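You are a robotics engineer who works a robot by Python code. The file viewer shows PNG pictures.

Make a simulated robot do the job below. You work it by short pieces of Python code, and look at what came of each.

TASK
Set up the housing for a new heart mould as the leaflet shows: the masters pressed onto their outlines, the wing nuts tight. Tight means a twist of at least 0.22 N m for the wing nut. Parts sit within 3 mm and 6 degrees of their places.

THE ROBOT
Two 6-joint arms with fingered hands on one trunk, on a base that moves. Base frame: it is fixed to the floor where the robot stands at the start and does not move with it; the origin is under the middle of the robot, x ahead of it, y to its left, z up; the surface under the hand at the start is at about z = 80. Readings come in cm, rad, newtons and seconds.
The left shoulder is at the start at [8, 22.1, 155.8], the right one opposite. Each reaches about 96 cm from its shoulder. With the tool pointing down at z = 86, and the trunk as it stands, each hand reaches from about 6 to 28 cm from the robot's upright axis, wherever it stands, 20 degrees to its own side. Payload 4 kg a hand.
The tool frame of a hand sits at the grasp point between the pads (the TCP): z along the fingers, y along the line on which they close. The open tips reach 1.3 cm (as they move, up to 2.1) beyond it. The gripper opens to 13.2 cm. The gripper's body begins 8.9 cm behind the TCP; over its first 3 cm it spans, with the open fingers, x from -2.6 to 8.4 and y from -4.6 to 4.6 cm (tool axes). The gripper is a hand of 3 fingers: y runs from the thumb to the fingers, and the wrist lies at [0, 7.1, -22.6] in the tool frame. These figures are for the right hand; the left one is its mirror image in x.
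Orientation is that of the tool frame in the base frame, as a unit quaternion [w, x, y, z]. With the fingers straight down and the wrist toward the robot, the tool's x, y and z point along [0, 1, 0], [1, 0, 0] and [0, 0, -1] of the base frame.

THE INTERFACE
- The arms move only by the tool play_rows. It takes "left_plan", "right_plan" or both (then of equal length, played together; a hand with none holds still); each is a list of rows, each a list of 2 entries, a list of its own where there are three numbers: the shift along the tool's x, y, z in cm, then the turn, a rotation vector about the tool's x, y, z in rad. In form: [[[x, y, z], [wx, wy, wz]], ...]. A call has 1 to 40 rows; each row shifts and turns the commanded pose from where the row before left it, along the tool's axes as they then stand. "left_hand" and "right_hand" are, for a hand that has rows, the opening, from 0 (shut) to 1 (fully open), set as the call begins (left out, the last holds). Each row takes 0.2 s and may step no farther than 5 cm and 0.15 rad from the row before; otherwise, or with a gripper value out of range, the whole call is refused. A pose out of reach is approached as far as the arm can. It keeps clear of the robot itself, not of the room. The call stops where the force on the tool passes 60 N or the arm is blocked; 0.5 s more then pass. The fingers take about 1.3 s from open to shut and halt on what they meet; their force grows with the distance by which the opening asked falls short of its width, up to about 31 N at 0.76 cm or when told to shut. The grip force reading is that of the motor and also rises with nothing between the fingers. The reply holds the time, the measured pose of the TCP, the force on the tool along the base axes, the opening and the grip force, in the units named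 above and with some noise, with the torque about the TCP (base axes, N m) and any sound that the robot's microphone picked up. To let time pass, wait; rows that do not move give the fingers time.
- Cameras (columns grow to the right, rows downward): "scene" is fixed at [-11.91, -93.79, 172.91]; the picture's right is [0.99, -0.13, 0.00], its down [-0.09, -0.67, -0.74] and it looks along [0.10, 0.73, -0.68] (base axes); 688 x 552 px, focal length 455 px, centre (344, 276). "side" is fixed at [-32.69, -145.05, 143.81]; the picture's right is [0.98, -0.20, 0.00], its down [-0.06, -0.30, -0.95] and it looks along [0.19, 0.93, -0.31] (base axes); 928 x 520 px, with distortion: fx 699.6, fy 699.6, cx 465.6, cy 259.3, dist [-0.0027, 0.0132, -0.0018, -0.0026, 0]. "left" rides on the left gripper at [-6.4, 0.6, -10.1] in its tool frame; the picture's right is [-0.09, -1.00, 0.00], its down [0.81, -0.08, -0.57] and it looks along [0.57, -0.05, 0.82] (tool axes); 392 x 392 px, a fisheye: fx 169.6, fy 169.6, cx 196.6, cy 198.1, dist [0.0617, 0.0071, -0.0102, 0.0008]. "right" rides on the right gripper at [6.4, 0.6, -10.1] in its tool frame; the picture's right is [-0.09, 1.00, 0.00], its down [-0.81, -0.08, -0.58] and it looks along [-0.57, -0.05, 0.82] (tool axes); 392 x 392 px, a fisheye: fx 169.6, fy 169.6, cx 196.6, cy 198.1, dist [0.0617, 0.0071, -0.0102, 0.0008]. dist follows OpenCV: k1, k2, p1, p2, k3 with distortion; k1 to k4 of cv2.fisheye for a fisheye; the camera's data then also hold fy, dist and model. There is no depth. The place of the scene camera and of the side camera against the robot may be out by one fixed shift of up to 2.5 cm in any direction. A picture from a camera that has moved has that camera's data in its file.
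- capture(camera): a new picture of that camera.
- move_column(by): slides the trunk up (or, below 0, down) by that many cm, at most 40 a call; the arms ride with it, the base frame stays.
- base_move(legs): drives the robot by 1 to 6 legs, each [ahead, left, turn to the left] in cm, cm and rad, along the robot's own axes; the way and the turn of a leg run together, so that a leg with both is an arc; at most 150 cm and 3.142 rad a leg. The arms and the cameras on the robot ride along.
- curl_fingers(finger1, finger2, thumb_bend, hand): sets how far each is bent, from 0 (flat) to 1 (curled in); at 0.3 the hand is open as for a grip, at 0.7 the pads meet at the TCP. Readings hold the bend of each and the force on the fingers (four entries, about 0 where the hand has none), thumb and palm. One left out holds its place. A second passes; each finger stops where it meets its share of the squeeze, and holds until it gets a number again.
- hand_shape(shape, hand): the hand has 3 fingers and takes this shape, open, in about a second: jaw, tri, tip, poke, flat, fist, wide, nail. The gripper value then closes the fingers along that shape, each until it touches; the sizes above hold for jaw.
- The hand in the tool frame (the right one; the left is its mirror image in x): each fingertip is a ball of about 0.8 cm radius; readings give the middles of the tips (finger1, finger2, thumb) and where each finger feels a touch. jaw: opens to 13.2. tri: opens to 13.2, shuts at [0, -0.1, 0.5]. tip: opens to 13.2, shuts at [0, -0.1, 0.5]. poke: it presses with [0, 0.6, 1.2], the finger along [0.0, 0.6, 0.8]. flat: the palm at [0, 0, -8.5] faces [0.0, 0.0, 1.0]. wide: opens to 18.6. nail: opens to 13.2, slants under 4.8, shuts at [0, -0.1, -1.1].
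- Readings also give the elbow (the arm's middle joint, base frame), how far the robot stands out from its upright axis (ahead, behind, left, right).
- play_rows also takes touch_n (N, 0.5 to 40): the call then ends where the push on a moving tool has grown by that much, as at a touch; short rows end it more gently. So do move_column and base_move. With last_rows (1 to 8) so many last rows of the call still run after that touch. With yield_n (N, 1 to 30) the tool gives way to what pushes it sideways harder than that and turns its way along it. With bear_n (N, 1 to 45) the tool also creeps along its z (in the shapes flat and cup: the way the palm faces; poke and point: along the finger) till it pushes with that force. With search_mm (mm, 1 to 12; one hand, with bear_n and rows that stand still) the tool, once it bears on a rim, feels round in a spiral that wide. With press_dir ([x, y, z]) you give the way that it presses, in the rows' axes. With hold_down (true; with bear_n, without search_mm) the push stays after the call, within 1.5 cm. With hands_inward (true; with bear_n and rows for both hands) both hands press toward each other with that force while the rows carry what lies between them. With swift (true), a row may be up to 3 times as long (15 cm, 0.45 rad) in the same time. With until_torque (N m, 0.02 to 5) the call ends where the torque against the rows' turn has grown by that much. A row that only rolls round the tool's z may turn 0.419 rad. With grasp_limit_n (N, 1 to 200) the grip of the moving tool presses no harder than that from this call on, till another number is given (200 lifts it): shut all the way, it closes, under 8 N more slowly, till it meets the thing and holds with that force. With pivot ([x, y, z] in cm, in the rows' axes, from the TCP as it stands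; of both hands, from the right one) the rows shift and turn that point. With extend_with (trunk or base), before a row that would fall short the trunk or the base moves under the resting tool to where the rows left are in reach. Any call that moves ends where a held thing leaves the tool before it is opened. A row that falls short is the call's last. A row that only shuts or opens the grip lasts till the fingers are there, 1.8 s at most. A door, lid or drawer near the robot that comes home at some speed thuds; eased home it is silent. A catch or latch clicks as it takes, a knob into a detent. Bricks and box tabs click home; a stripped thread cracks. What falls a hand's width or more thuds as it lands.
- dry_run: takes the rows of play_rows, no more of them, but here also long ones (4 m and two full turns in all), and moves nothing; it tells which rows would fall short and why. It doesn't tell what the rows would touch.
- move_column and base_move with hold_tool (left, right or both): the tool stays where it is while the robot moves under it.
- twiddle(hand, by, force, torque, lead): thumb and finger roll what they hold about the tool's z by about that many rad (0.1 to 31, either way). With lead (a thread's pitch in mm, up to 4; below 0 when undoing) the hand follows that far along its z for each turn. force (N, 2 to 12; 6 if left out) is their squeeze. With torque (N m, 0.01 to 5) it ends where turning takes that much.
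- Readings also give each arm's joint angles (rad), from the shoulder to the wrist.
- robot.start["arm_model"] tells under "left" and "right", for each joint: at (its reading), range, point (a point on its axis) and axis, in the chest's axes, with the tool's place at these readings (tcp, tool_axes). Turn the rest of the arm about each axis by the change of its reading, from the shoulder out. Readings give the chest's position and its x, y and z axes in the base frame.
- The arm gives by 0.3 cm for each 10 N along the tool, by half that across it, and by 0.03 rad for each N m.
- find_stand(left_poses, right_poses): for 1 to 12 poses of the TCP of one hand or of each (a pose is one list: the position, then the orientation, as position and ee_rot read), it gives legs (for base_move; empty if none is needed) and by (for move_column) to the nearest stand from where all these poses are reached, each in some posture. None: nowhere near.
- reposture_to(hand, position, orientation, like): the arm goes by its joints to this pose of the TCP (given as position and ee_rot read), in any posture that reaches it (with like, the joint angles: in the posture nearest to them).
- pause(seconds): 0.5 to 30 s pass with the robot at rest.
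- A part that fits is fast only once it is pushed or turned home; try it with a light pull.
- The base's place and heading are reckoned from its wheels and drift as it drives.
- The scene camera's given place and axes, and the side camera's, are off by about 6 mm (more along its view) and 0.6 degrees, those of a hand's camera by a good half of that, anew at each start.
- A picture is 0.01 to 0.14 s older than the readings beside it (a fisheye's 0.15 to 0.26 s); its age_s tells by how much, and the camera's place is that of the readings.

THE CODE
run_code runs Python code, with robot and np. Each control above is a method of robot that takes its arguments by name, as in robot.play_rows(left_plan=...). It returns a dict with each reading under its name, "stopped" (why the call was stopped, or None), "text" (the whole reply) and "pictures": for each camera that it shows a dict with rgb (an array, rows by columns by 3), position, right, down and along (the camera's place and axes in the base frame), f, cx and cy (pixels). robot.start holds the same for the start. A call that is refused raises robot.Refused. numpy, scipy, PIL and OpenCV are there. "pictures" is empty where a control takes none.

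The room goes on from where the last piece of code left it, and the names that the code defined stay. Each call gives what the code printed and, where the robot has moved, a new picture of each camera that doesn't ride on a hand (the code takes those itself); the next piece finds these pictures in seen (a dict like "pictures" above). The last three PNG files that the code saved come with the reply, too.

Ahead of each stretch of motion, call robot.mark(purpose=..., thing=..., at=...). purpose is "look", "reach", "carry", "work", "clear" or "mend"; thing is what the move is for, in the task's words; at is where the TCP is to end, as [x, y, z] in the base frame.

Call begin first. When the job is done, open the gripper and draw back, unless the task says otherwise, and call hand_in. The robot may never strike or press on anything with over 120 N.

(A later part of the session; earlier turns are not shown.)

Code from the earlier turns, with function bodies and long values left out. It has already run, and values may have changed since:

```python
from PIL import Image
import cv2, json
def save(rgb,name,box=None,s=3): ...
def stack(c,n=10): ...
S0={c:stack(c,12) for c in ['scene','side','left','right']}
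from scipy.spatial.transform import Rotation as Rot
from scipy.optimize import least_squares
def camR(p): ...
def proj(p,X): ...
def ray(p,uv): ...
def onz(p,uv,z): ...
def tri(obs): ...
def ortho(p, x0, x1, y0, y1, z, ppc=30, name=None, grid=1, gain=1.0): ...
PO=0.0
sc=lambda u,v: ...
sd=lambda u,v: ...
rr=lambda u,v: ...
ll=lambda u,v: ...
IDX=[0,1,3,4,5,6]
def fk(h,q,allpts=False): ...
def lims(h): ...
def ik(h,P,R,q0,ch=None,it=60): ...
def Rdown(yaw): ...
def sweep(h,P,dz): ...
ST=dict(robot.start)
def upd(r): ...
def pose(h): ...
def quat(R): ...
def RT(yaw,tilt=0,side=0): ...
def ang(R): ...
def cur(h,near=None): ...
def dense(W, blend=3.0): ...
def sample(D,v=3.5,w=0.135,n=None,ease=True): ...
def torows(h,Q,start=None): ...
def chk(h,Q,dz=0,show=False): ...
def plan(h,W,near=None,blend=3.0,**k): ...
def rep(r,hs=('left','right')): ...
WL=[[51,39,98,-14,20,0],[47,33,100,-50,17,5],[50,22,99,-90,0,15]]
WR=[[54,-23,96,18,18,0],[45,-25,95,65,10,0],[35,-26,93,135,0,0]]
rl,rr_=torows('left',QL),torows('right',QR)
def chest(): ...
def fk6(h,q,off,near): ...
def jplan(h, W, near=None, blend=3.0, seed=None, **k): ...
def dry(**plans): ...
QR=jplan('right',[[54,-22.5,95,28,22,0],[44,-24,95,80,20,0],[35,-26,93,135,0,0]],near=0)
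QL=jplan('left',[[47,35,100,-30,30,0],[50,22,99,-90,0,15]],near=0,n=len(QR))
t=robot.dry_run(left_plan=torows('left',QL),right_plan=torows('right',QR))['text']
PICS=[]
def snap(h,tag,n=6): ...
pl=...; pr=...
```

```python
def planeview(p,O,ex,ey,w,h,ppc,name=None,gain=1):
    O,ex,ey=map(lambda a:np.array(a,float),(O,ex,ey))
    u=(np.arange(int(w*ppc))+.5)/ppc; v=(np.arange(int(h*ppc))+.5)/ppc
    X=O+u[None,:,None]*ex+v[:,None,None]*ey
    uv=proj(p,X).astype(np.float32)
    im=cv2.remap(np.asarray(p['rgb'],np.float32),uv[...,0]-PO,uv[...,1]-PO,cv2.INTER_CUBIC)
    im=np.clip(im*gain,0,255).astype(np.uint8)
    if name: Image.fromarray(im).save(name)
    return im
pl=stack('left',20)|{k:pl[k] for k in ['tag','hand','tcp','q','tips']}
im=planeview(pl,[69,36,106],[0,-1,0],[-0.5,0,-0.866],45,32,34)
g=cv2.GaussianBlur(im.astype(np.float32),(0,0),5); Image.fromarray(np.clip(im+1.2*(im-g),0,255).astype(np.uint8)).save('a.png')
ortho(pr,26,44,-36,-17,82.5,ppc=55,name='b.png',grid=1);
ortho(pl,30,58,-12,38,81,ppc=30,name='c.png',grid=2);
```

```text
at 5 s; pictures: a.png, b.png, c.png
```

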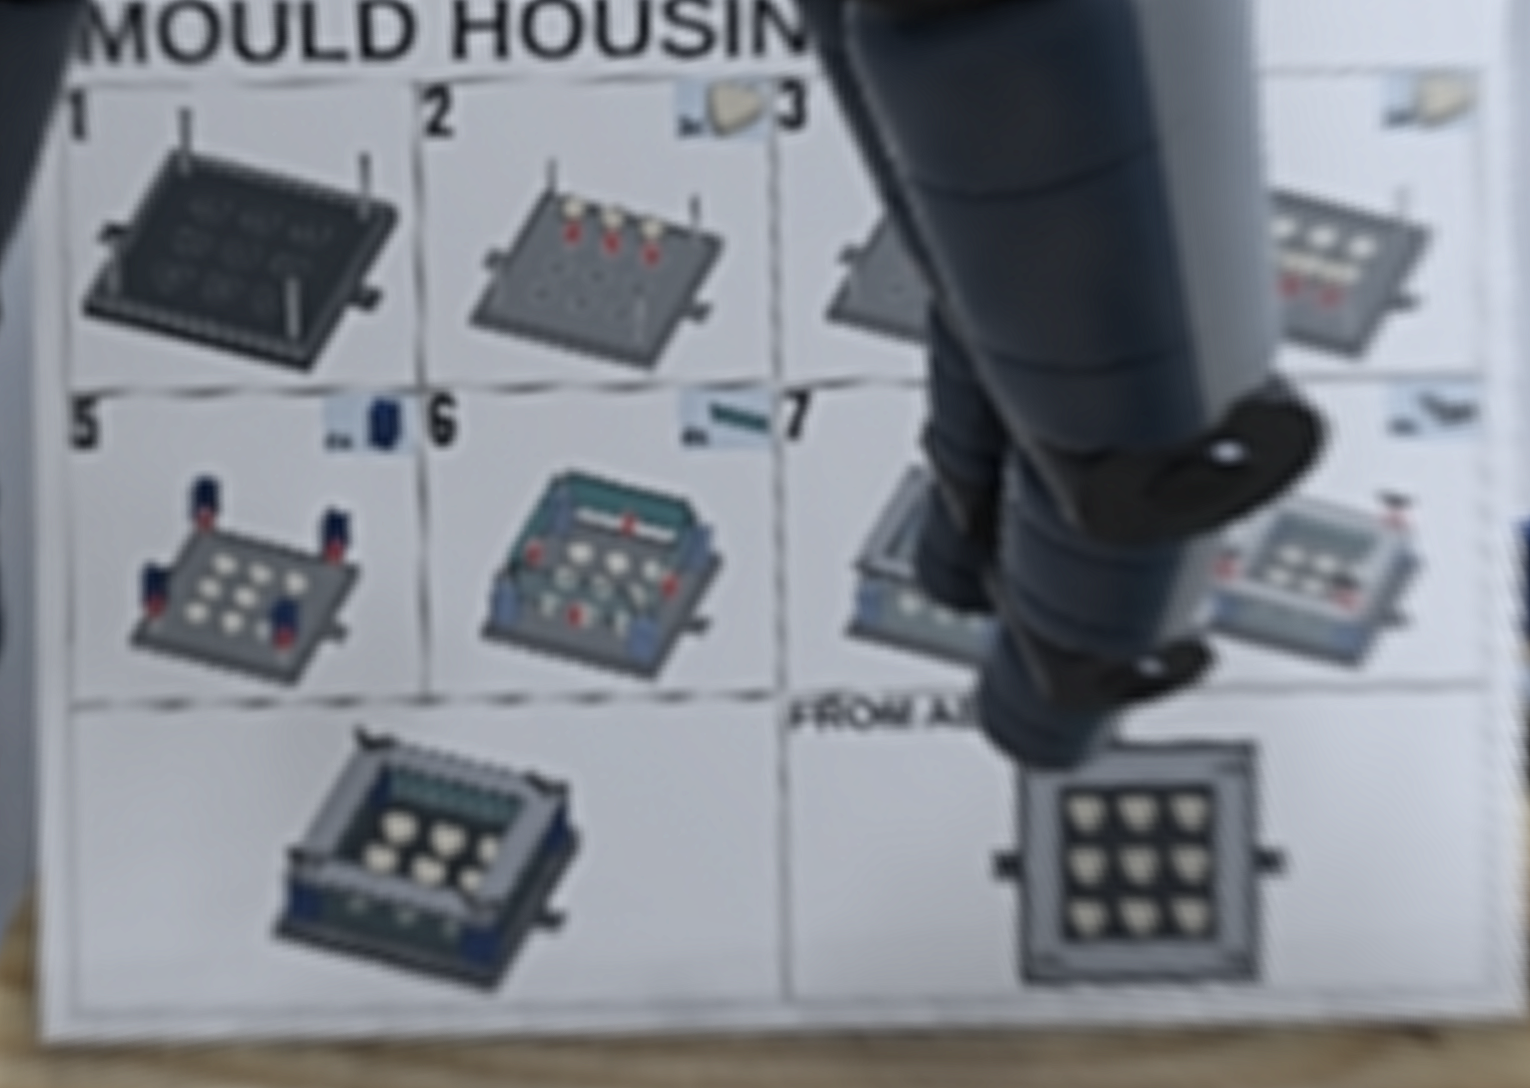

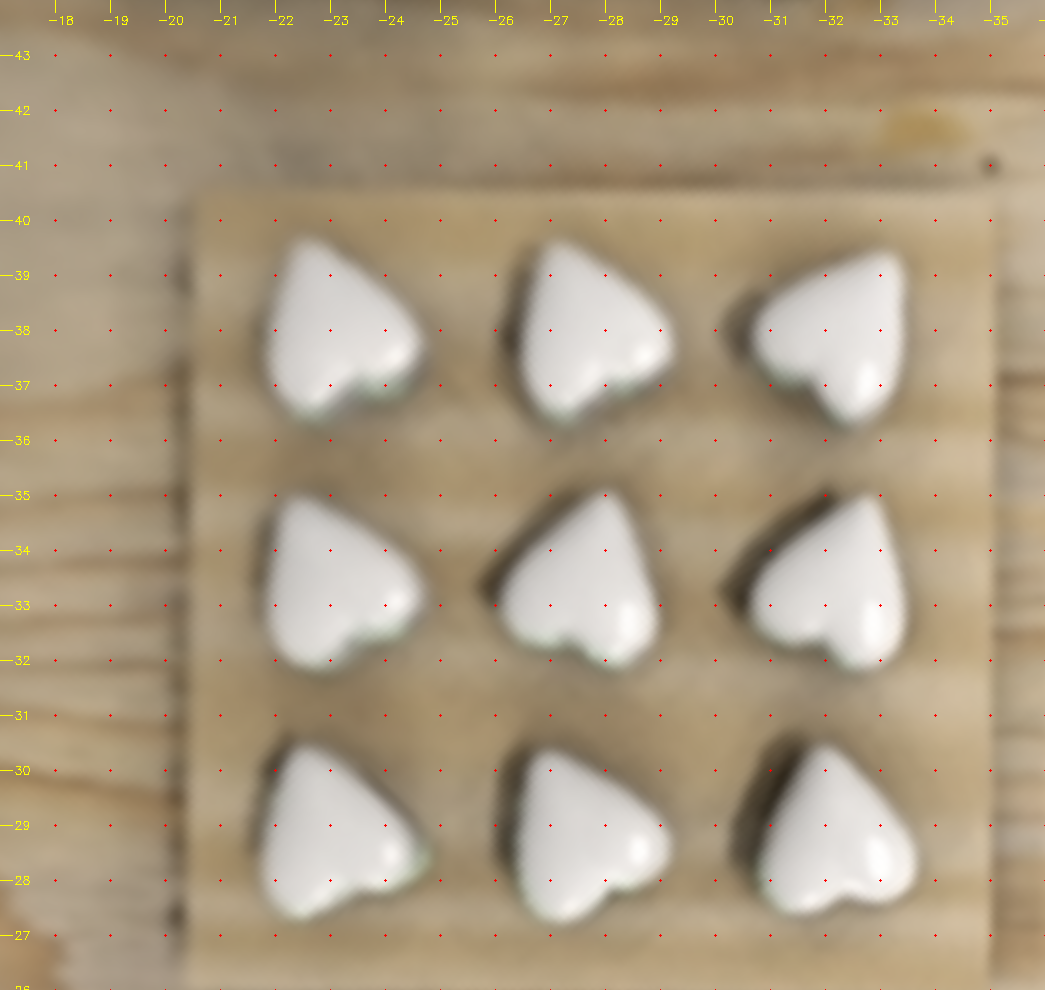

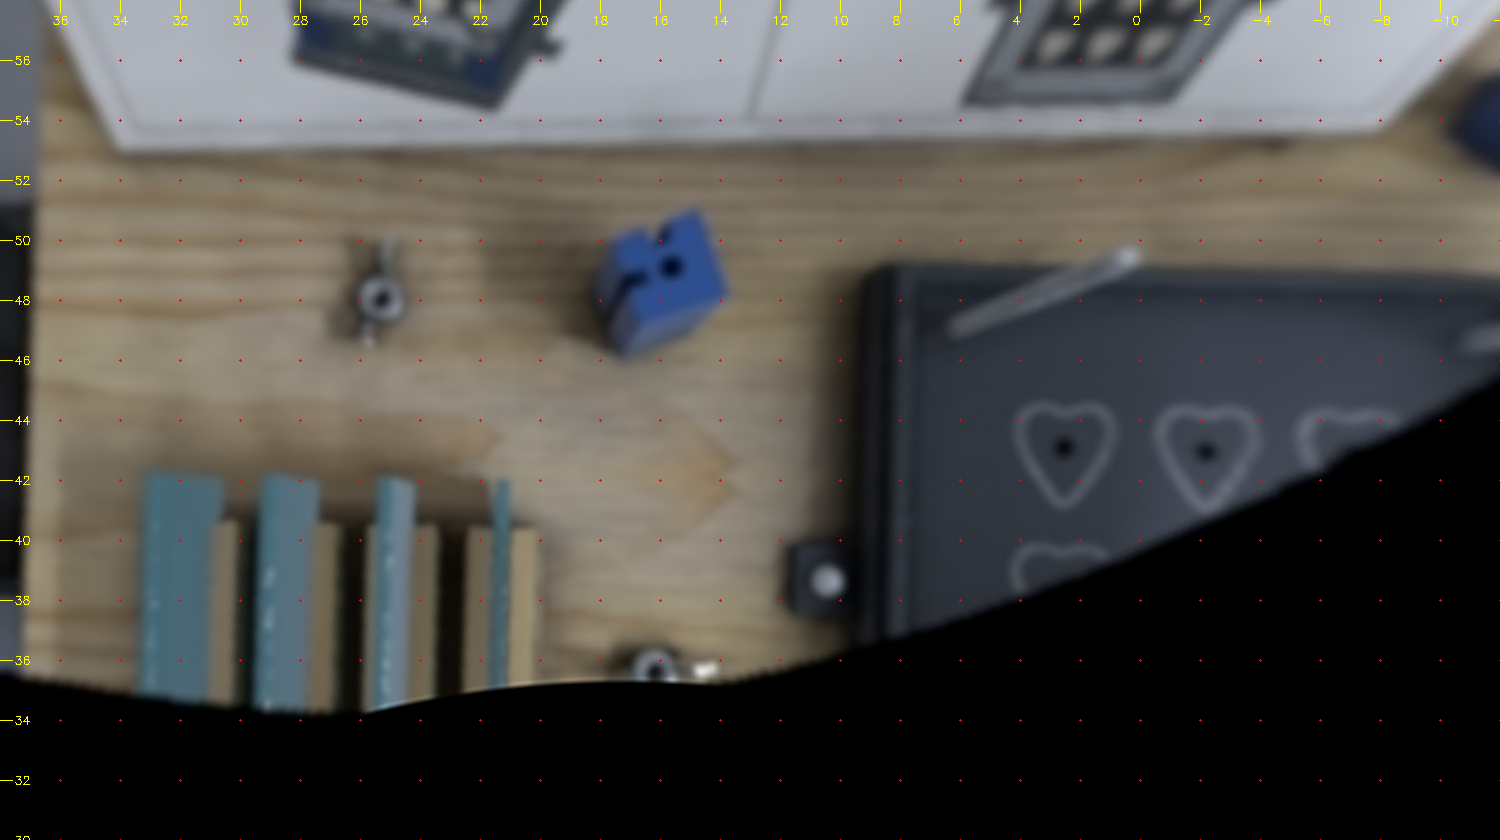

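```python
PICS[2]=pl
def blob(p,uv,r=3.0,dark=True,it=4):
    g=np.asarray(p['rgb'],float).mean(2); uv=np.array(uv,float)
    for k in range(it):
        s=np.arange(-r*1.6,r*1.6+1e-6,0.25); U,V=np.meshgrid(uv[0]+s,uv[1]+s)
        I=cv2.remap(g.astype(np.float32),U.astype(np.float32),V.astype(np.float32),cv2.INTER_CUBIC)
        if not dark: I=-I
        d=np.hypot(U-uv[0],V-uv[1]); ring=(d>r*0.95)&(d<r*1.25)
        A=np.c_[np.ones(ring.sum()),(U-uv[0])[ring],(V-uv[1])[ring]]; c=np.linalg.lstsq(A,I[ring],rcond=None)[0]
        D=(c[0]-I)*(d<=r); w=np.clip(D-0.45*D.max(),0,None)
        uv=np.array([(U*w).sum(),(V*w).sum()])/w.sum()
    return uv
def tiles(items,name,half=10,s=10,cols=7):
    T=[]
    for p,uv,lab,*ex in items:
        g=(np.arange(2*half*s)+.5)/s-half; U,V=np.meshgrid(uv[0]+g,uv[1]+g)
        im=np.clip(cv2.remap(np.asarray(p['rgb'],np.float32),U.astype(np.float32),V.astype(np.float32),cv2.INTER_CUBIC),0,255)
        im=np.clip((im-im.min())*255/max(1,im.max()-im.min()),0,255).astype(np.uint8)
        c=half*s; cv2.drawMarker(im,(c,c),(255,0,0),cv2.MARKER_CROSS,10,1); cv2.putText(im,lab,(2,12),0,0.45,(255,255,0),1)
        for e in ex:
            for pt in np.atleast_2d(e): cv2.circle(im,tuple(int(round(z)) for z in (np.array(pt)-uv+half)*s-.5),1,(0,255,0),-1)
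        T.append(im)
    while len(T)%cols: T.append(np.zeros_like(T[0]))
    Image.fromarray(np.vstack([np.hstack(T[i:i+cols]) for i in range(0,len(T),cols)])).save(name)
OBS=[]  # (name,pic,uv,sigma)
def ob(name,p,uv,r=None,dark=True,sig=0.35):
    uv=np.array(uv,float)
    if r: uv=blob(p,uv,r,dark)
    OBS.append((name,p,uv,sig))
S0['scene']['tag']='scene'; S0['side']['tag']='side'
r0,l0=S0['right'],S0['left']
f=lambda u,v,s:np.array([u/s-.5,v/s-.5])
for n,uv in dict(f1=(262,310),f2=(573,272),f3=(568,530),f4=(336,542),nutR=(523,135),pA=(324,151),pB=(738,249),pC=(703,385)).items(): ob(n,r0,f(*uv,2.5),3)
ob('scrR',r0,f(124,253,2.5),2.5,False,0.8)
for n,uv in dict(f1=(549,684),f4=(293,522),f2=(419,795),h_FR=(759,723),h_MR=(816,685),h_FM=(795,747),h_FL=(826,768),h_MM=(846,713)).items(): ob(n,pr,f(*uv,3),2.2,sig=0.5)
ob('scrR',pr,f(741,615,3),2.2,False,0.8)
ob('nutL',l0,f(682,112,2.5),3)
for n,uv in dict(nutL=(782,331),pD=(555,338),h_FL=(267,226),h_FM=(188,242),nutL3=(573,8)).items(): ob(n,pl,f(*uv,3.5),3)
ob('pA',pl,f(77,496,3.5),1.8,sig=0.7); ob('f2',pl,f(111,595,3.5),1.8,sig=0.7)
ob('rodFLt',pl,f(262,358,3.5),2,False,0.7); ob('rodFRt',r0,f(206,153,2.5),sig=1.0); ob('rodFRt',pr,f(693,824,3),sig=1)
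ob('rodFRb',pr,f(677,728,3),sig=1); ob('rodFLb',pr,f(808,805,3),sig=1); ob('rodFLb',pl,f(350,300,3.5),sig=1)
for n,uv in dict(f1=(755,829),f2=(1075,803),f3=(1262,1074),f4=(909,1105)).items(): ob(n,S0['scene'],sc(*uv)[1],1.6,sig=0.5)
for n,uv in dict(h_FL=(494,551),h_FM=(523,607),h_FR=(552,665),h_ML=(414,555),h_MM=(440,611),h_MR=(468,671),h_NL=(334,561),h_NR=(387,677)).items(): ob(n,S0['scene'],sc(*uv)[1],1.6,sig=0.5)
for n,uv in dict(rodNRb=(338,735),rodNRt=(360,632),rodFRb=(645,714),rodFRt=(684,608),rodNLb=(250,526),rodNLt=(270,425),rodFLb=(536,505),rodFLt=(566,403),pA=(835,680),pB=(1218,725),pC=(1280,826),pD=(498,347)).items(): ob(n,S0['scene'],sc(*uv)[1],sig=0.8)
for n,uv in dict(f1=(725,730),f2=(997,705),f3=(1196,829),f4=(898,860),rodNRb=(346,703),rodNRt=(352,585),rodFRb=(616,680),rodFRt=(623,585),rodNLb=(243,600),rodNLt=(246,493),rodFLb=(491,579),pA=(765,625),pB=(1098,635),pC=(1163,681),pD=(437,482)).items(): ob(n,S0['side'],sd(*uv)[1],sig=0.8)
tiles([(p,uv,n+' '+p['tag'][:5]) for n,p,uv,s in OBS],'a.png',half=8,s=10,cols=9)
for p in PICS:
    P_,R_=p['tcp']; print(p['hand'],p['tag'],R_.T@(p['position']-P_),(camR(p)@R_).round(4).tolist())
```

```text
left start [ -6.36   0.52 -10.05] [[-0.0922, -0.9957, 0.001], [0.8154, -0.076, -0.5738], [0.5715, -0.0521, 0.819]]
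right start [  6.32   0.66 -10.23] [[-0.0928, 0.9957, -0.0018], [-0.8137, -0.0769, -0.5762], [-0.5739, -0.052, 0.8173]]
left leaflet [ -6.31   0.82 -10.13] [[-0.0905, -0.9959, 0.0004], [0.8151, -0.0743, -0.5745], [0.5722, -0.0516, 0.8185]]
right hearts0 [  6.44   0.5  -10.21] [[-0.092, 0.9958, 0.0001], [-0.8155, -0.0753, -0.5739], [-0.5714, -0.0529, 0.8189]]
at 5 s; pictures: a.png
```

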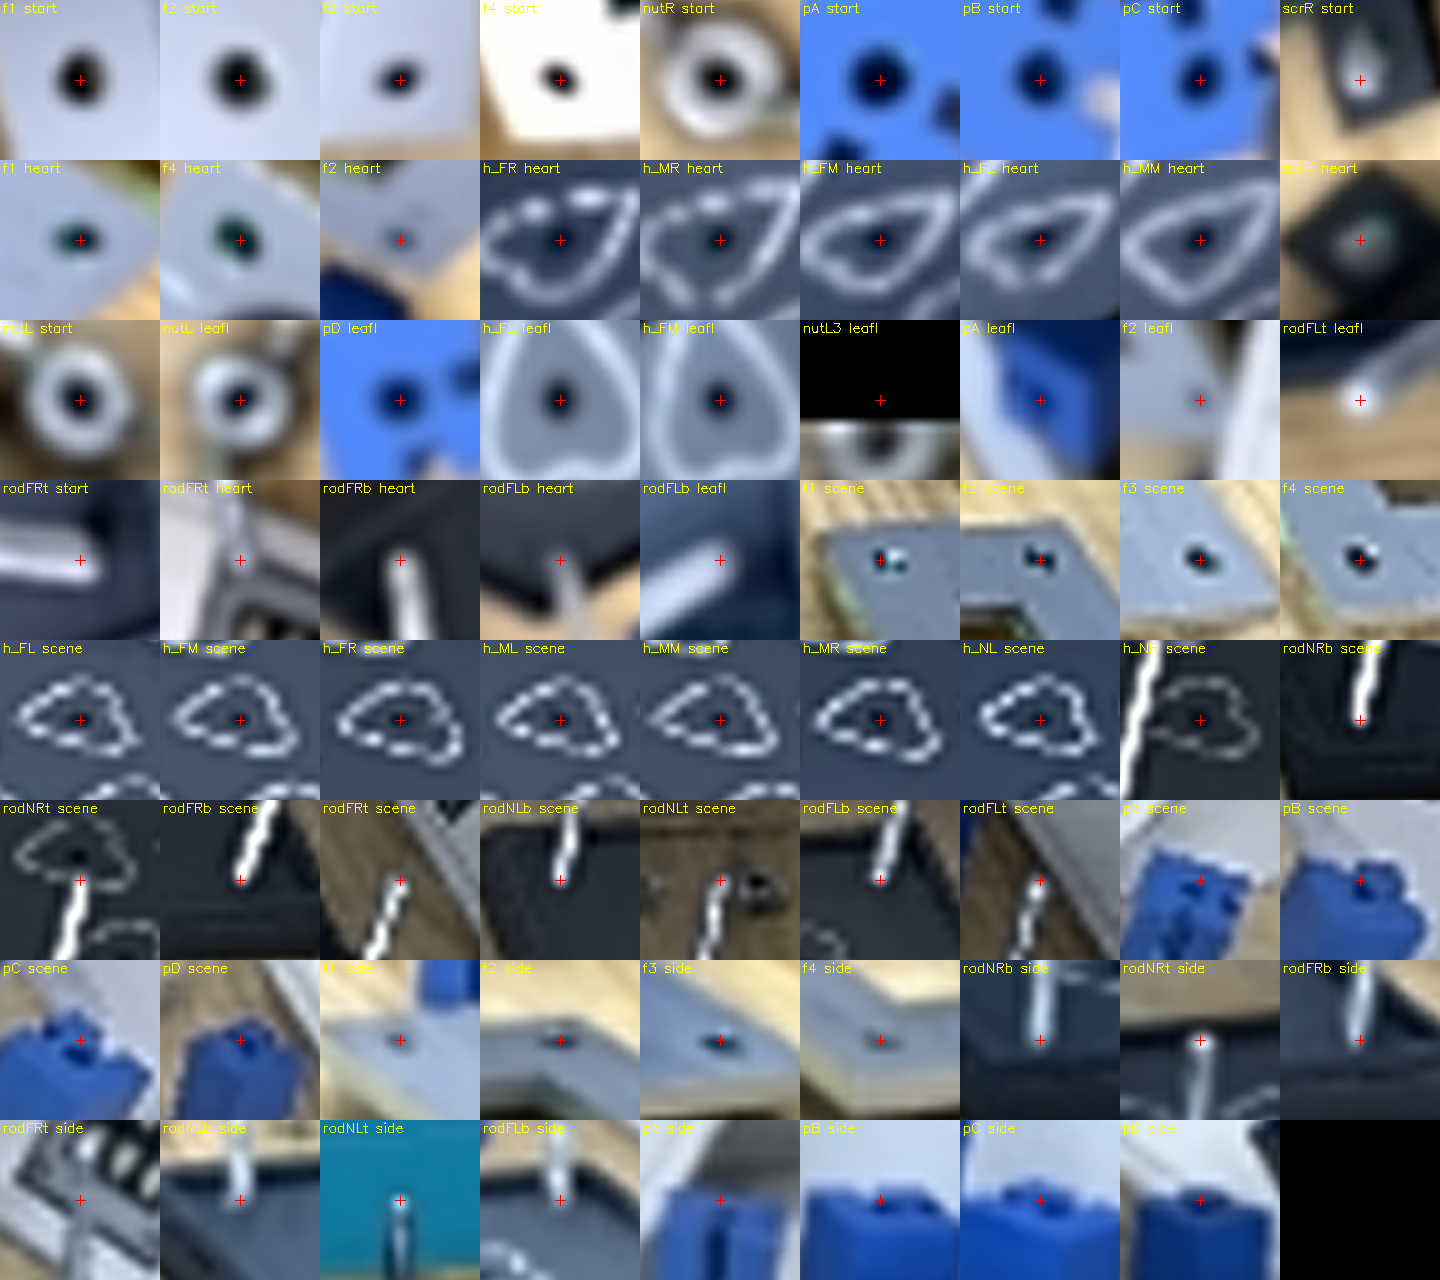

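```python
L=[robot.capture(camera='right') for i in range(6)]
print(L[0]['text'], L[0]['taken'])
for l in L: p=l['pictures']['right']; print(p['position'],np.round(p['along'],4).tolist(),p['age_s'])
A=np.array([l['pictures']['right']['rgb'] for l in L],float); print(A.std(0)[100:300,100:300].mean())
it=[]
for p in PICS:
    P_,R_=p['tcp']
    for k,t in enumerate(p['tips']):
        q=dict(p); q['position']=np.array([6.4 if p['hand']=='right' else -6.4,0.6,-10.1]); M=camR(p)@R_; q['right'],q['down'],q['along']=M
        dvec=t-q['position']; dvec/=np.linalg.norm(dvec); e1=np.cross(dvec,[0,0,1]); e1/=np.linalg.norm(e1); e2=np.cross(dvec,e1)
        a=np.linspace(0,2*np.pi,30)[:,None]
        it.append((p,proj(q,t),p['hand']+str(k),proj(q,t+0.8*(np.cos(a)*e1+np.sin(a)*e2))))
tiles(it,'a.png',half=20,s=6,cols=6)
```

```text
taken 
[ 30.   -30.22 103.21] [0.4422, 0.369, -0.8175] 0.217
[ 30.   -30.22 103.21] [0.4422, 0.369, -0.8175] 0.217
[ 30.   -30.22 103.21] [0.4422, 0.369, -0.8175] 0.217
[ 30.   -30.22 103.21] [0.4422, 0.369, -0.8175] 0.217
[ 30.   -30.22 103.21] [0.4422, 0.369, -0.8175] 0.217
[ 30.   -30.22 103.21] [0.4422, 0.369, -0.8175] 0.217
4.6504369456658425
at 5 s; pictures: a.png
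```

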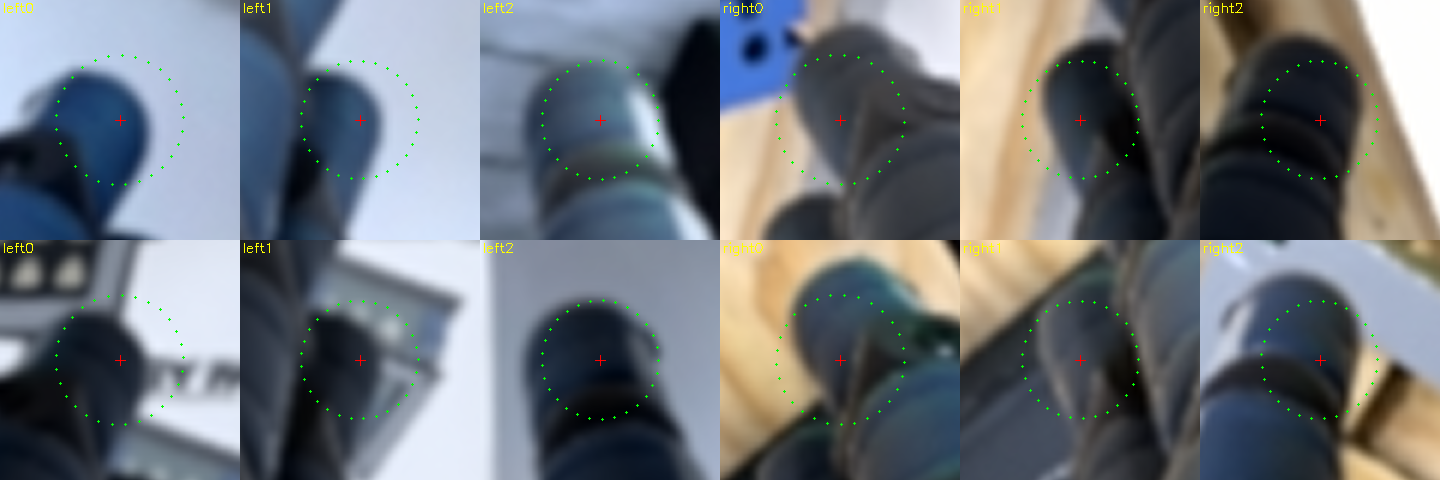

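```python
OBS[:]=[o for o in OBS if not (o[0]=='nutL3' or (o[0]=='rodFRt' and o[1]['tag'] in('side','hearts0')) or o[0]=='h_NR')]
PICS[3]=pr
NOM={'right':(np.array([6.4,0.6,-10.1]),None),'left':(np.array([-6.4,0.6,-10.1]),None)}
for h in NOM:
    M=np.mean([camR(p)@p['tcp'][1] for p in PICS if p['hand']==h],0); U,_,Vt=np.linalg.svd(M); NOM[h]=(NOM[h][0],U@Vt)
def corr(p,d):
    # d: shift (camera axes) and turn (camera axes)
    M=camR(p); q=dict(p); q['position']=p['position']+M.T@d[:3]; M2=Rot.from_rotvec(d[3:]).as_matrix().T@M
    q['right'],q['down'],q['along']=M2; return q
def toolcam(h,d=None):
    p=dict(S0[h]); p['position']=NOM[h][0]; p['right'],p['down'],p['along']=NOM[h][1]
    return corr(p,CAL[h] if d is None else d)
TIPOBS=[]
for h,offs in dict(left=[(-5.0,3.0),(-5,2.0),(-3.0,0.3)],right=[(1.5,-5),(2.5,-3.5),(-3.0,-3.5)]).items():
    for t,o in zip(np.array(ST[h+'_fingertips']),offs):
        TIPOBS.append((h,t,proj(toolcam(h,np.zeros(6)),t)+o,2.0))
def rot2(t): return np.array([[np.cos(t),-np.sin(t)],[np.sin(t),np.cos(t)]])
ROW=dict(F=1,M=0,N=-1); COL=dict(L=1,M=0,R=-1)
G0=dict(px=38.5,py=-1.5,pz=81.2,pt=-0.02,pitx=4.6,pity=4.6,ox=0,a=8.,rz=88.3,fx=56,fy=-26,fz=82.5,ft=-0.01,postz=85.)
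def gpoint(n,G):
    if n.startswith('h_'): return np.r_[np.array([G['px'],G['py']])+rot2(G['pt'])@[G['ox']+ROW[n[2]]*G['pitx'],COL[n[3]]*G['pity']],G['pz']]
    if n.startswith('rod'): return np.r_[np.array([G['px'],G['py']])+rot2(G['pt'])@[ROW[n[3]]*G['a'],COL[n[4]]*G['a']],G['pz'] if n[5]=='b' else G['rz']]
    if n in('f1','f2','f3','f4'): return np.r_[np.array([G['fx'],G['fy']])+rot2(G['ft'])@(np.array(dict(f1=(-1,1),f2=(1,1),f3=(1,-1),f4=(-1,-1))[n])*G['a']),G['fz']]
CAL={k:np.zeros(6) for k in ['left','right','scene','side']}; PTS={}; PD={}; G=dict(G0)
def BA(verbose=True,ps=0.07,pr_=0.002):
    global G
    free=sorted({o[0] for o in OBS if gpoint(o[0],G0) is None})
    pics=[]
    for o in OBS:
        if 'hand' in o[1] and not any(o[1] is p for p in pics): pics.append(o[1])
    for n in free:
        if n not in PTS: o=[o for o in OBS if o[0]==n and 'hand' in o[1]][0]; PTS[n]=onz(o[1],o[2],85 if n[0]=='p' else 81)
    cams=list(CAL); gk=list(G)
    x0=np.r_[np.concatenate([CAL[c] for c in cams]),[G[k] for k in gk],np.concatenate([PTS[n] for n in free]),np.concatenate([PD.get(id(p),np.zeros(6)) for p in pics])]
    groups={}
    for i,o in enumerate(OBS): groups.setdefault(id(o[1]),[]).append(i)
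    def unpack(x):
        c={k:x[6*i:6*i+6] for i,k in enumerate(cams)}; j=24
        g=dict(zip(gk,x[j:j+len(gk)])); j+=len(gk)
        pt={n:x[j+3*i:j+3*i+3] for i,n in enumerate(free)}; j+=3*len(free)
        pd={id(p):x[j+6*i:j+6*i+6] for i,p in enumerate(pics)}
        return c,g,pt,pd
    def res(x,raw=False):
        c,g,pt,pd=unpack(x); E=np.zeros((len(OBS),2))
        for pid,ii in groups.items():
            p=OBS[ii[0]][1]
            q=corr(p,c[p['hand']]+pd[pid]) if 'hand' in p else corr(p,c[p['tag']])
            X=np.array([pt[OBS[i][0]] if OBS[i][0] in pt else gpoint(OBS[i][0],g) for i in ii])
            E[ii]=proj(q,X)-np.array([OBS[i][2] for i in ii])
        if raw: return E
        R=[(E/np.array([o[3] for o in OBS])[:,None]).ravel()]
        for h,t,uv,s in TIPOBS: R.append((proj(toolcam(h,c[h]),t)-uv)/s)
        for h in('left','right'): R.append(c[h]/[.25,.25,.3,.006,.006,.006])
        for h in('scene','side'): R.append(c[h]/[2,2,2,.012,.012,.012])
        for v in pd.values(): R.append(v/[ps,ps,ps,pr_,pr_,pr_])
        for n in free:
            if n in('pA','pB','pC','pD'): R.append([(pt[n][2]-g['postz'])/0.02])
            R.append((pt[n]-PTS[n])/20)
        R.append([g['ox']/0.5])
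        return np.concatenate(R)
    s=least_squares(res,x0,loss='soft_l1',f_scale=2.0,x_scale='jac')
    c,g,pt,pd=unpack(s.x); CAL.update(c); G=g; PTS.update(pt); PD.update(pd)
    sd_=np.sqrt(np.diag(np.linalg.inv(s.jac.T@s.jac))); c2,g2,pt2,_=unpack(sd_)
    print('cost',s.cost,'n',len(s.fun))
    for k in cams: print(k,c[k][:3],np.degrees(c[k][3:]),'+-',c2[k][:3],np.degrees(c2[k][3:]))
    print({k:'%.3f+-%.3f'%(g[k],g2[k]) for k in g})
    if verbose:
        for n in free: print(n,pt[n],pt2[n])
        for p in pics: print(p['tag'],pd[id(p)][:3],np.degrees(pd[id(p)][3:]))
    E=res(s.x,True)
    print('big:',[(o[0],o[1]['tag'],e.round(1).tolist()) for o,e in zip(OBS,E) if np.abs(e).max()>2.5*o[3]])
def C(p): return corr(p,CAL[p['hand']]+PD.get(id(p),0)) if 'hand' in p else corr(p,CAL[p['tag']])
BA()
```

```text
cost 84.36408334050779 n 220
left [ 0.25 -0.11  0.22] [-0.04  0.25  0.03] +- [0.12 0.11 0.12] [0.26 0.22 0.21]
right [0.05 0.28 0.39] [-0.17 -0.12  0.03] +- [0.1  0.09 0.13] [0.2  0.21 0.19]
scene [-1.63 -0.01  0.4 ] [-0.22 -0.17 -0.14] +- [0.76 0.79 0.52] [0.3  0.31 0.24]
side [-1.7   0.6   0.32] [-0.38 -0.17  0.39] +- [0.88 0.86 0.68] [0.27 0.28 0.23]
{'px': '38.570+-0.097', 'py': '-0.817+-0.112', 'pz': '81.751+-0.157', 'pt': '-0.027+-0.005', 'pitx': '4.498+-0.064', 'pity': '4.497+-0.056', 'ox': '-0.057+-0.076', 'a': '8.230+-0.035', 'rz': '88.712+-0.166', 'fx': '55.977+-0.081', 'fy': '-26.702+-0.076', 'fz': '82.338+-0.164', 'ft': '-0.021+-0.004', 'postz': '85.355+-0.165'}
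nutL [48.17 25.65 80.5 ] [0.1  0.12 0.33]
nutR [ 62.53 -11.62  80.88] [ 1.55  3.81 19.57]
pA [ 54.15 -11.83  85.35] [0.1  0.09 0.16]
pB [ 71.55 -17.19  85.36] [0.14 0.1  0.17]
pC [ 70.45 -23.84  85.35] [0.13 0.11 0.17]
pD [47.78 16.97 85.35] [0.1  0.12 0.17]
scrR [ 38.15 -12.56  80.98] [0.14 0.15 0.23]
start [-0.01  0.05 -0.02] [-0.05  0.01 -0.03]
hearts0 [-0.   -0.    0.04] [ 0.01 -0.04  0.03]
start [0.01 0.02 0.01] [-0.02  0.    0.02]
leaflet [-0.01  0.    0.01] [ 0.    0.02 -0.03]
big: [('rodFRt', 'start', [-35.3, -1.7])]
at 5 s; pictures: none, as the robot has not moved
```

```python
OBS[:]=[(('rodFRb',o[1],o[2]+[-0.5,0],1.0) if (o[0]=='rodFRt' and o[1]['tag']=='start') else o) for o in OBS]
BA(False)
S1={c:stack(c,16) for c in ['scene','side']}
for c in S1: S1[c]['tag']=c
pr.update(rgb=stack('right',24)['rgb'])
save(S1['side']['rgb'],'a.png',box=(625,320,745,385),s=12)
save(pr['rgb'],'b.png',box=(110,35,285,205),s=7)
def white(p,k=0.60):
    a=np.asarray(p['rgb'],float); return a[...,2]-k*a[...,0]
print(pr['rgb'][110,180],pr['rgb'][90,195],pr['rgb'][127,196],pr['rgb'][112,172])
w=white(pr); save(np.repeat(np.clip(w*2.5+30,0,255)[...,None],3,2),'c.png',box=(110,35,285,205),s=7)
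```

```text
cost 13.997417529360593 n 220
left [ 0.25 -0.11  0.19] [-0.09  0.27  0.05] +- [0.12 0.11 0.12] [0.26 0.22 0.21]
right [-0.    0.24  0.41] [-0.31  0.01  0.13] +- [0.1  0.09 0.13] [0.2  0.21 0.19]
scene [-1.4  -0.31  0.1 ] [-0.23 -0.3   0.05] +- [0.76 0.79 0.51] [0.3  0.31 0.23]
side [-1.57  0.22  0.08] [-0.41 -0.23  0.6 ] +- [0.87 0.86 0.67] [0.26 0.28 0.23]
{'px': '38.540+-0.095', 'py': '-0.724+-0.111', 'pz': '81.845+-0.153', 'pt': '-0.026+-0.005', 'pitx': '4.502+-0.063', 'pity': '4.501+-0.055', 'ox': '-0.018+-0.074', 'a': '8.211+-0.035', 'rz': '88.930+-0.160', 'fx': '55.997+-0.080', 'fy': '-26.686+-0.075', 'fz': '82.350+-0.160', 'ft': '-0.022+-0.004', 'postz': '85.374+-0.164'}
big: []
[109.88  94.92  71.75] [162.83 142.96 110.54] [219.96 216.33 213.17] [142.54 137.88 131.71]
at 5 s; pictures: a.png, b.png, c.png
```

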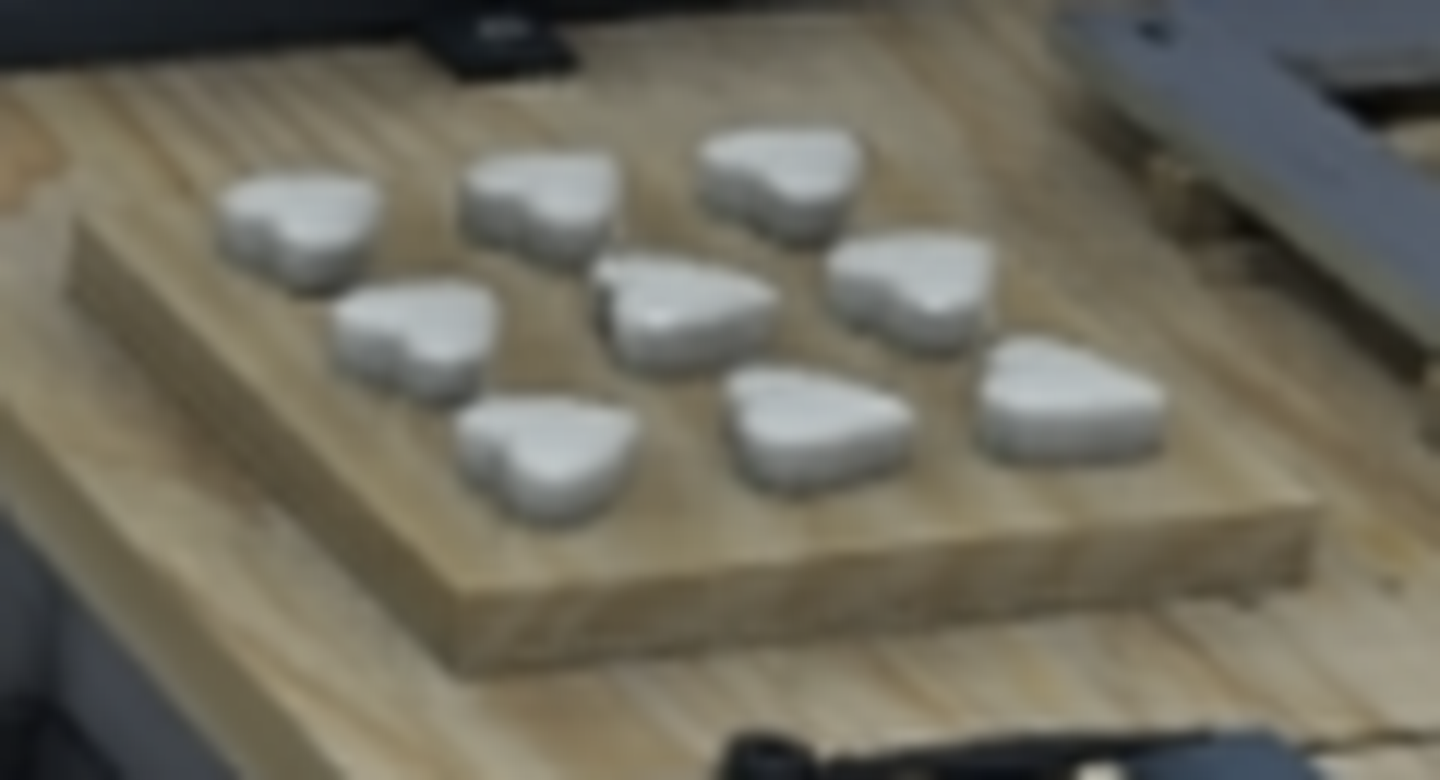

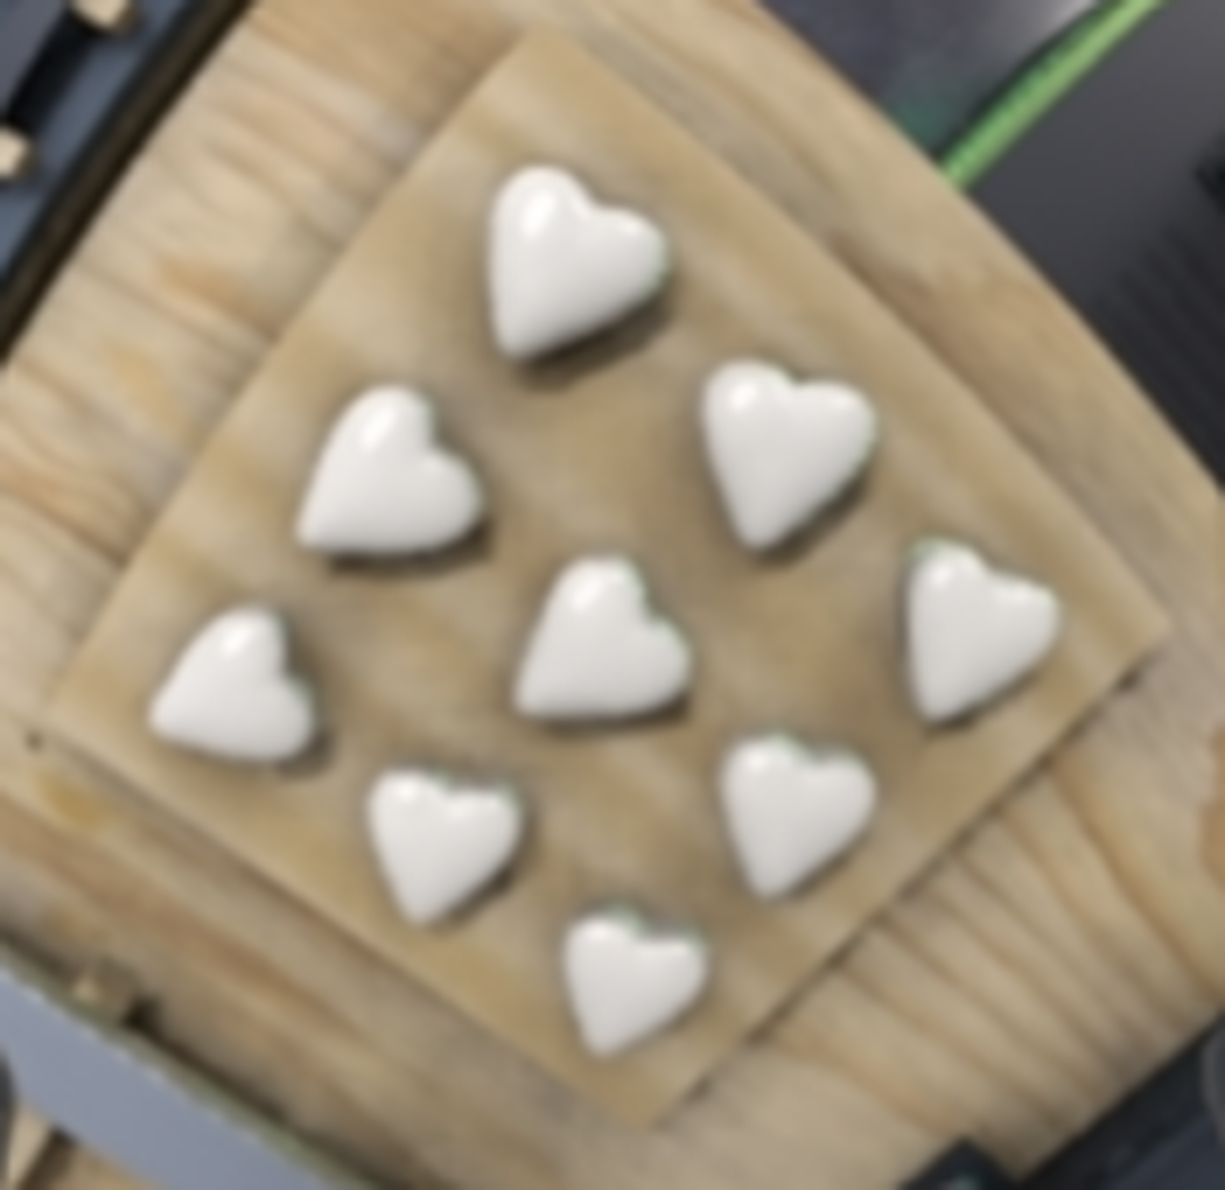

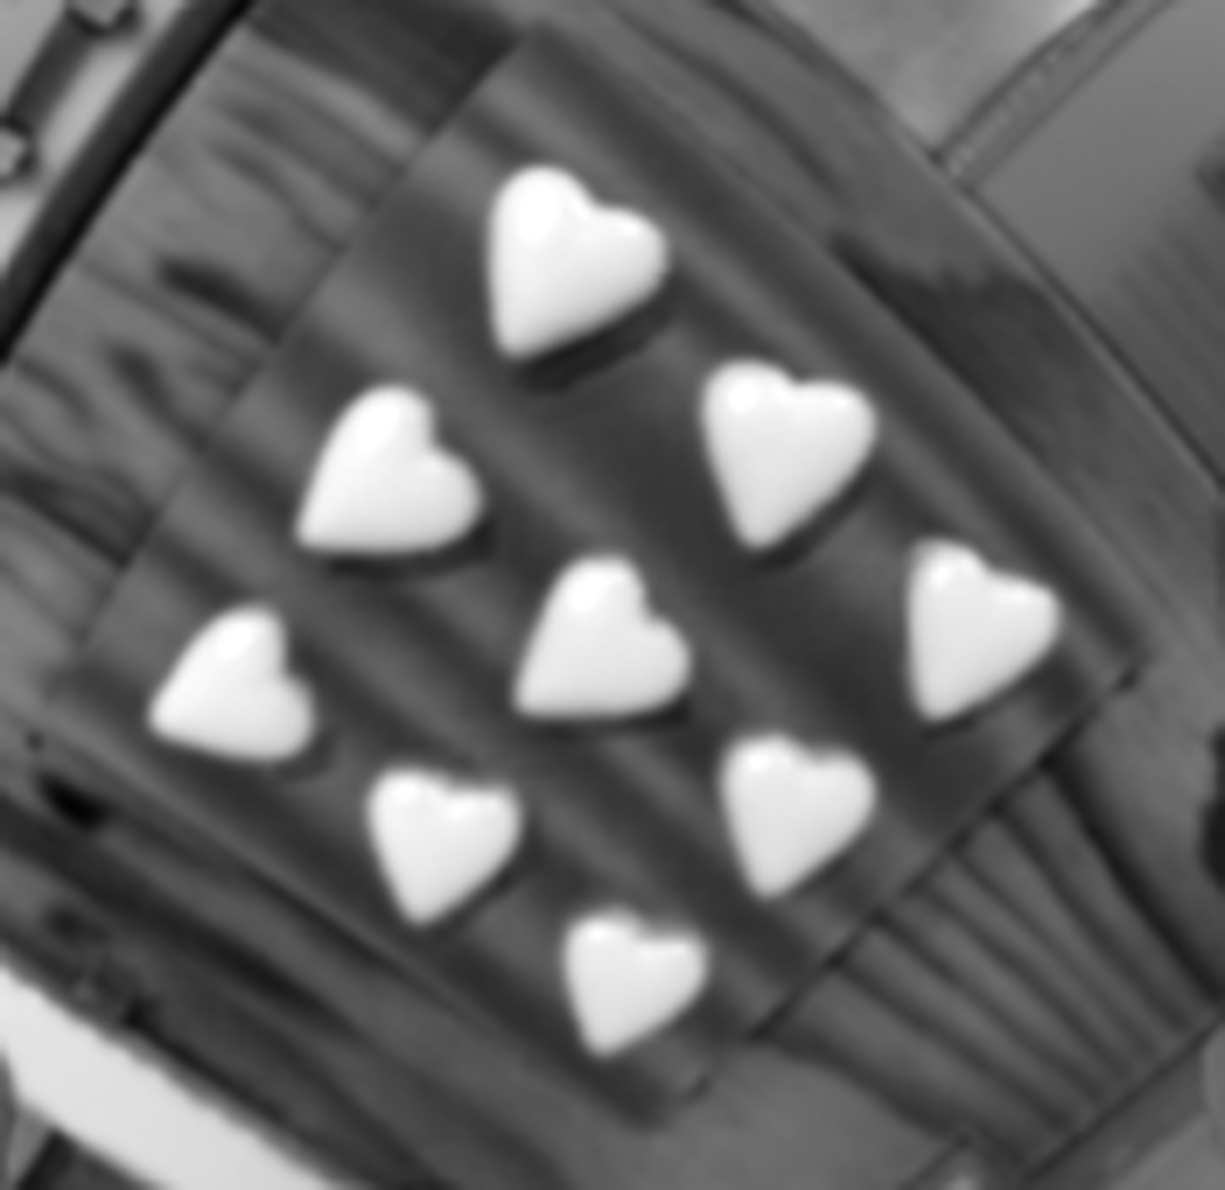

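```python
from scipy.interpolate import CubicSpline
from scipy.ndimage import map_coordinates, gaussian_filter
KN=np.radians([0,10,22,40,60,80,100,115,130,145,160,171,180])
HR=np.array([1.85,1.65,1.38,1.2,1.16,1.27,1.5,1.62,1.6,1.48,1.25,1.05,0.98])
def hspl(hr): return CubicSpline(KN,hr,bc_type='clamped')
def hcont(hr=None,n=72):
    a=np.linspace(-np.pi,np.pi,n,endpoint=False); r=hspl(HR if hr is None else hr)(np.abs(a)); return np.c_[r*np.cos(a),r*np.sin(a)]
def hsd(xy,hr=None):
    s=hspl(HR if hr is None else hr); a=np.abs(np.arctan2(xy[...,1],xy[...,0])); r=s(a); return (np.hypot(xy[...,0],xy[...,1])-r)/np.sqrt(1+(s(a,1)/r)**2)
ZL=np.array([0.1,0.25,0.4,0.55,0.7,0.85,1.0,1.1]); INS=np.array([0.12,0.04,0.0,0.0,0.01,0.07,0.2,0.36])
def hres(o,d,x,y,z,th,hr=None):
    t=(z+ZL[None,:]-o[2])/d[:,2:3]; XY=o[:2]+d[:,None,:2]*t[...,None]-[x,y]
    return (hsd(XY@rot2(th),hr)+INS).min(1)
def hedges(p,x,y,z,th,img,rng=0.35,n=60,thr=8,mask=None):
    c=hcont(n=n); tg=np.roll(c,-1,0)-np.roll(c,1,0); nr=np.c_[tg[:,1],-tg[:,0]]; nr/=np.linalg.norm(nr,axis=1,keepdims=True)
    s=np.linspace(-rng,rng,41); X=(c[:,None]+s[None,:,None]*nr[:,None])@rot2(th).T+[x,y]
    uv=proj(p,np.concatenate([X,np.full(X.shape[:2]+(1,),z+0.55)],-1))
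    I=map_coordinates(img,[uv[...,1],uv[...,0]],order=3,mode='nearest'); g=-np.gradient(I,axis=1)/np.linalg.norm(np.gradient(uv,axis=1),axis=2)
    out=[]
    for i in range(n):
        k=g[i].argmax()
        if 0<k<40 and g[i,k]>thr:
            den=g[i,k-1]-2*g[i,k]+g[i,k+1]; f=k+0.5*(g[i,k-1]-g[i,k+1])/den
            e=np.array([np.interp(f,np.arange(41),uv[i,:,j]) for j in(0,1)])
            if mask is None or mask(e): out.append(e)
    return np.array(out)
HN=['FL','FM','FR','ML','MM','MR','NL','NM','NR']
th0=np.radians([18,20,-30,25,-15,-20,18,26,8]); pc=C(pr); img=white(pr,0.65)
HP=np.array([[33.4+4.5*ROW[n[0]],-27.4+4.5*COL[n[1]],t] for n,t in zip(HN,th0)]); TZ=81.85
for i,n in enumerate(HN):
    uv=proj(pr,[33.25+4.6*ROW[n[0]],-27.6+4.55*COL[n[1]],82.5]); HP[i,:2]=onz(pc,uv,TZ+0.6)[:2]
tray=np.r_[HP[:,:2].mean(0),0,4.5]
for it in range(4):
    ED=[ray(pc,hedges(pc,h[0],h[1],TZ,h[2],img,rng=0.5 if it==0 else 0.3)) for h in HP]
    def res(x):
        hp=x[:27].reshape(9,3); hr=x[27:40]; tr=x[40:]
        R=[hres(pc['position'],d,h[0],h[1],TZ,h[2],hr)/0.03 for d,h in zip(ED,hp)]
        g=np.array([tr[:2]+rot2(tr[2])@[ROW[n[0]]*tr[3],COL[n[1]]*tr[3]] for n in HN])
        return np.concatenate(R+[(hp[:,:2]-g).ravel()/0.03])
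    s=least_squares(res,np.r_[HP.ravel(),HR,tray],loss='soft_l1'); HP=s.x[:27].reshape(9,3); HR=s.x[27:40]; tray=s.x[40:]
print(s.cost,len(s.fun),HR,tray.round(3).tolist()); print(np.c_[HP[:,:2],np.degrees(HP[:,2]),s.fun[-18:].reshape(9,2)*0.03])
def hdraw(p,h,z,lev=0.55,hr=None): return proj(p,np.c_[hcont(hr)@rot2(h[2]).T+h[:2],np.full(72,z+lev)])
tiles([(pr,proj(pc,[h[0],h[1],TZ+.55]),n,hdraw(pc,h,TZ)) for n,h in zip(HN,HP)]+
      [(pl,proj(C(pl),gpoint(n,G)),n,hdraw(C(pl),np.r_[gpoint(n,G)[:2],np.pi+G['pt']],G['pz'],0)) for n in['h_FL','h_FM']]+
      [(S1['side'],proj(C(S1['side']),[h[0],h[1],TZ+.55]),n,hdraw(C(S1['side']),h,TZ,0.1),hdraw(C(S1['side']),h,TZ,0.9)) for n,h in zip(HN,HP) if n=='FR'],'a.png',half=20,s=9,cols=4)
```

```text
239.6417070935116 558 [1.66 1.55 1.35 1.17 1.13 1.2  1.37 1.52 1.58 1.5  1.29 1.14 1.07] [33.779, -27.282, -0.01, 4.568]
[[ 38.39 -22.78  17.21   0.    -0.02]
 [ 38.37 -27.33  21.32   0.03  -0.  ]
 [ 38.31 -31.92 -34.37   0.01  -0.02]
 [ 33.8  -22.74  25.14  -0.02  -0.02]
 [ 33.76 -27.29 -15.    -0.02  -0.  ]
 [ 33.74 -31.84 -19.55   0.01   0.01]
 [ 29.23 -22.66  18.77  -0.03   0.01]
 [ 29.21 -27.22  26.55  -0.01   0.02]
 [ 29.19 -31.77   7.9    0.02   0.03]]
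at 5 s; pictures: a.png
```

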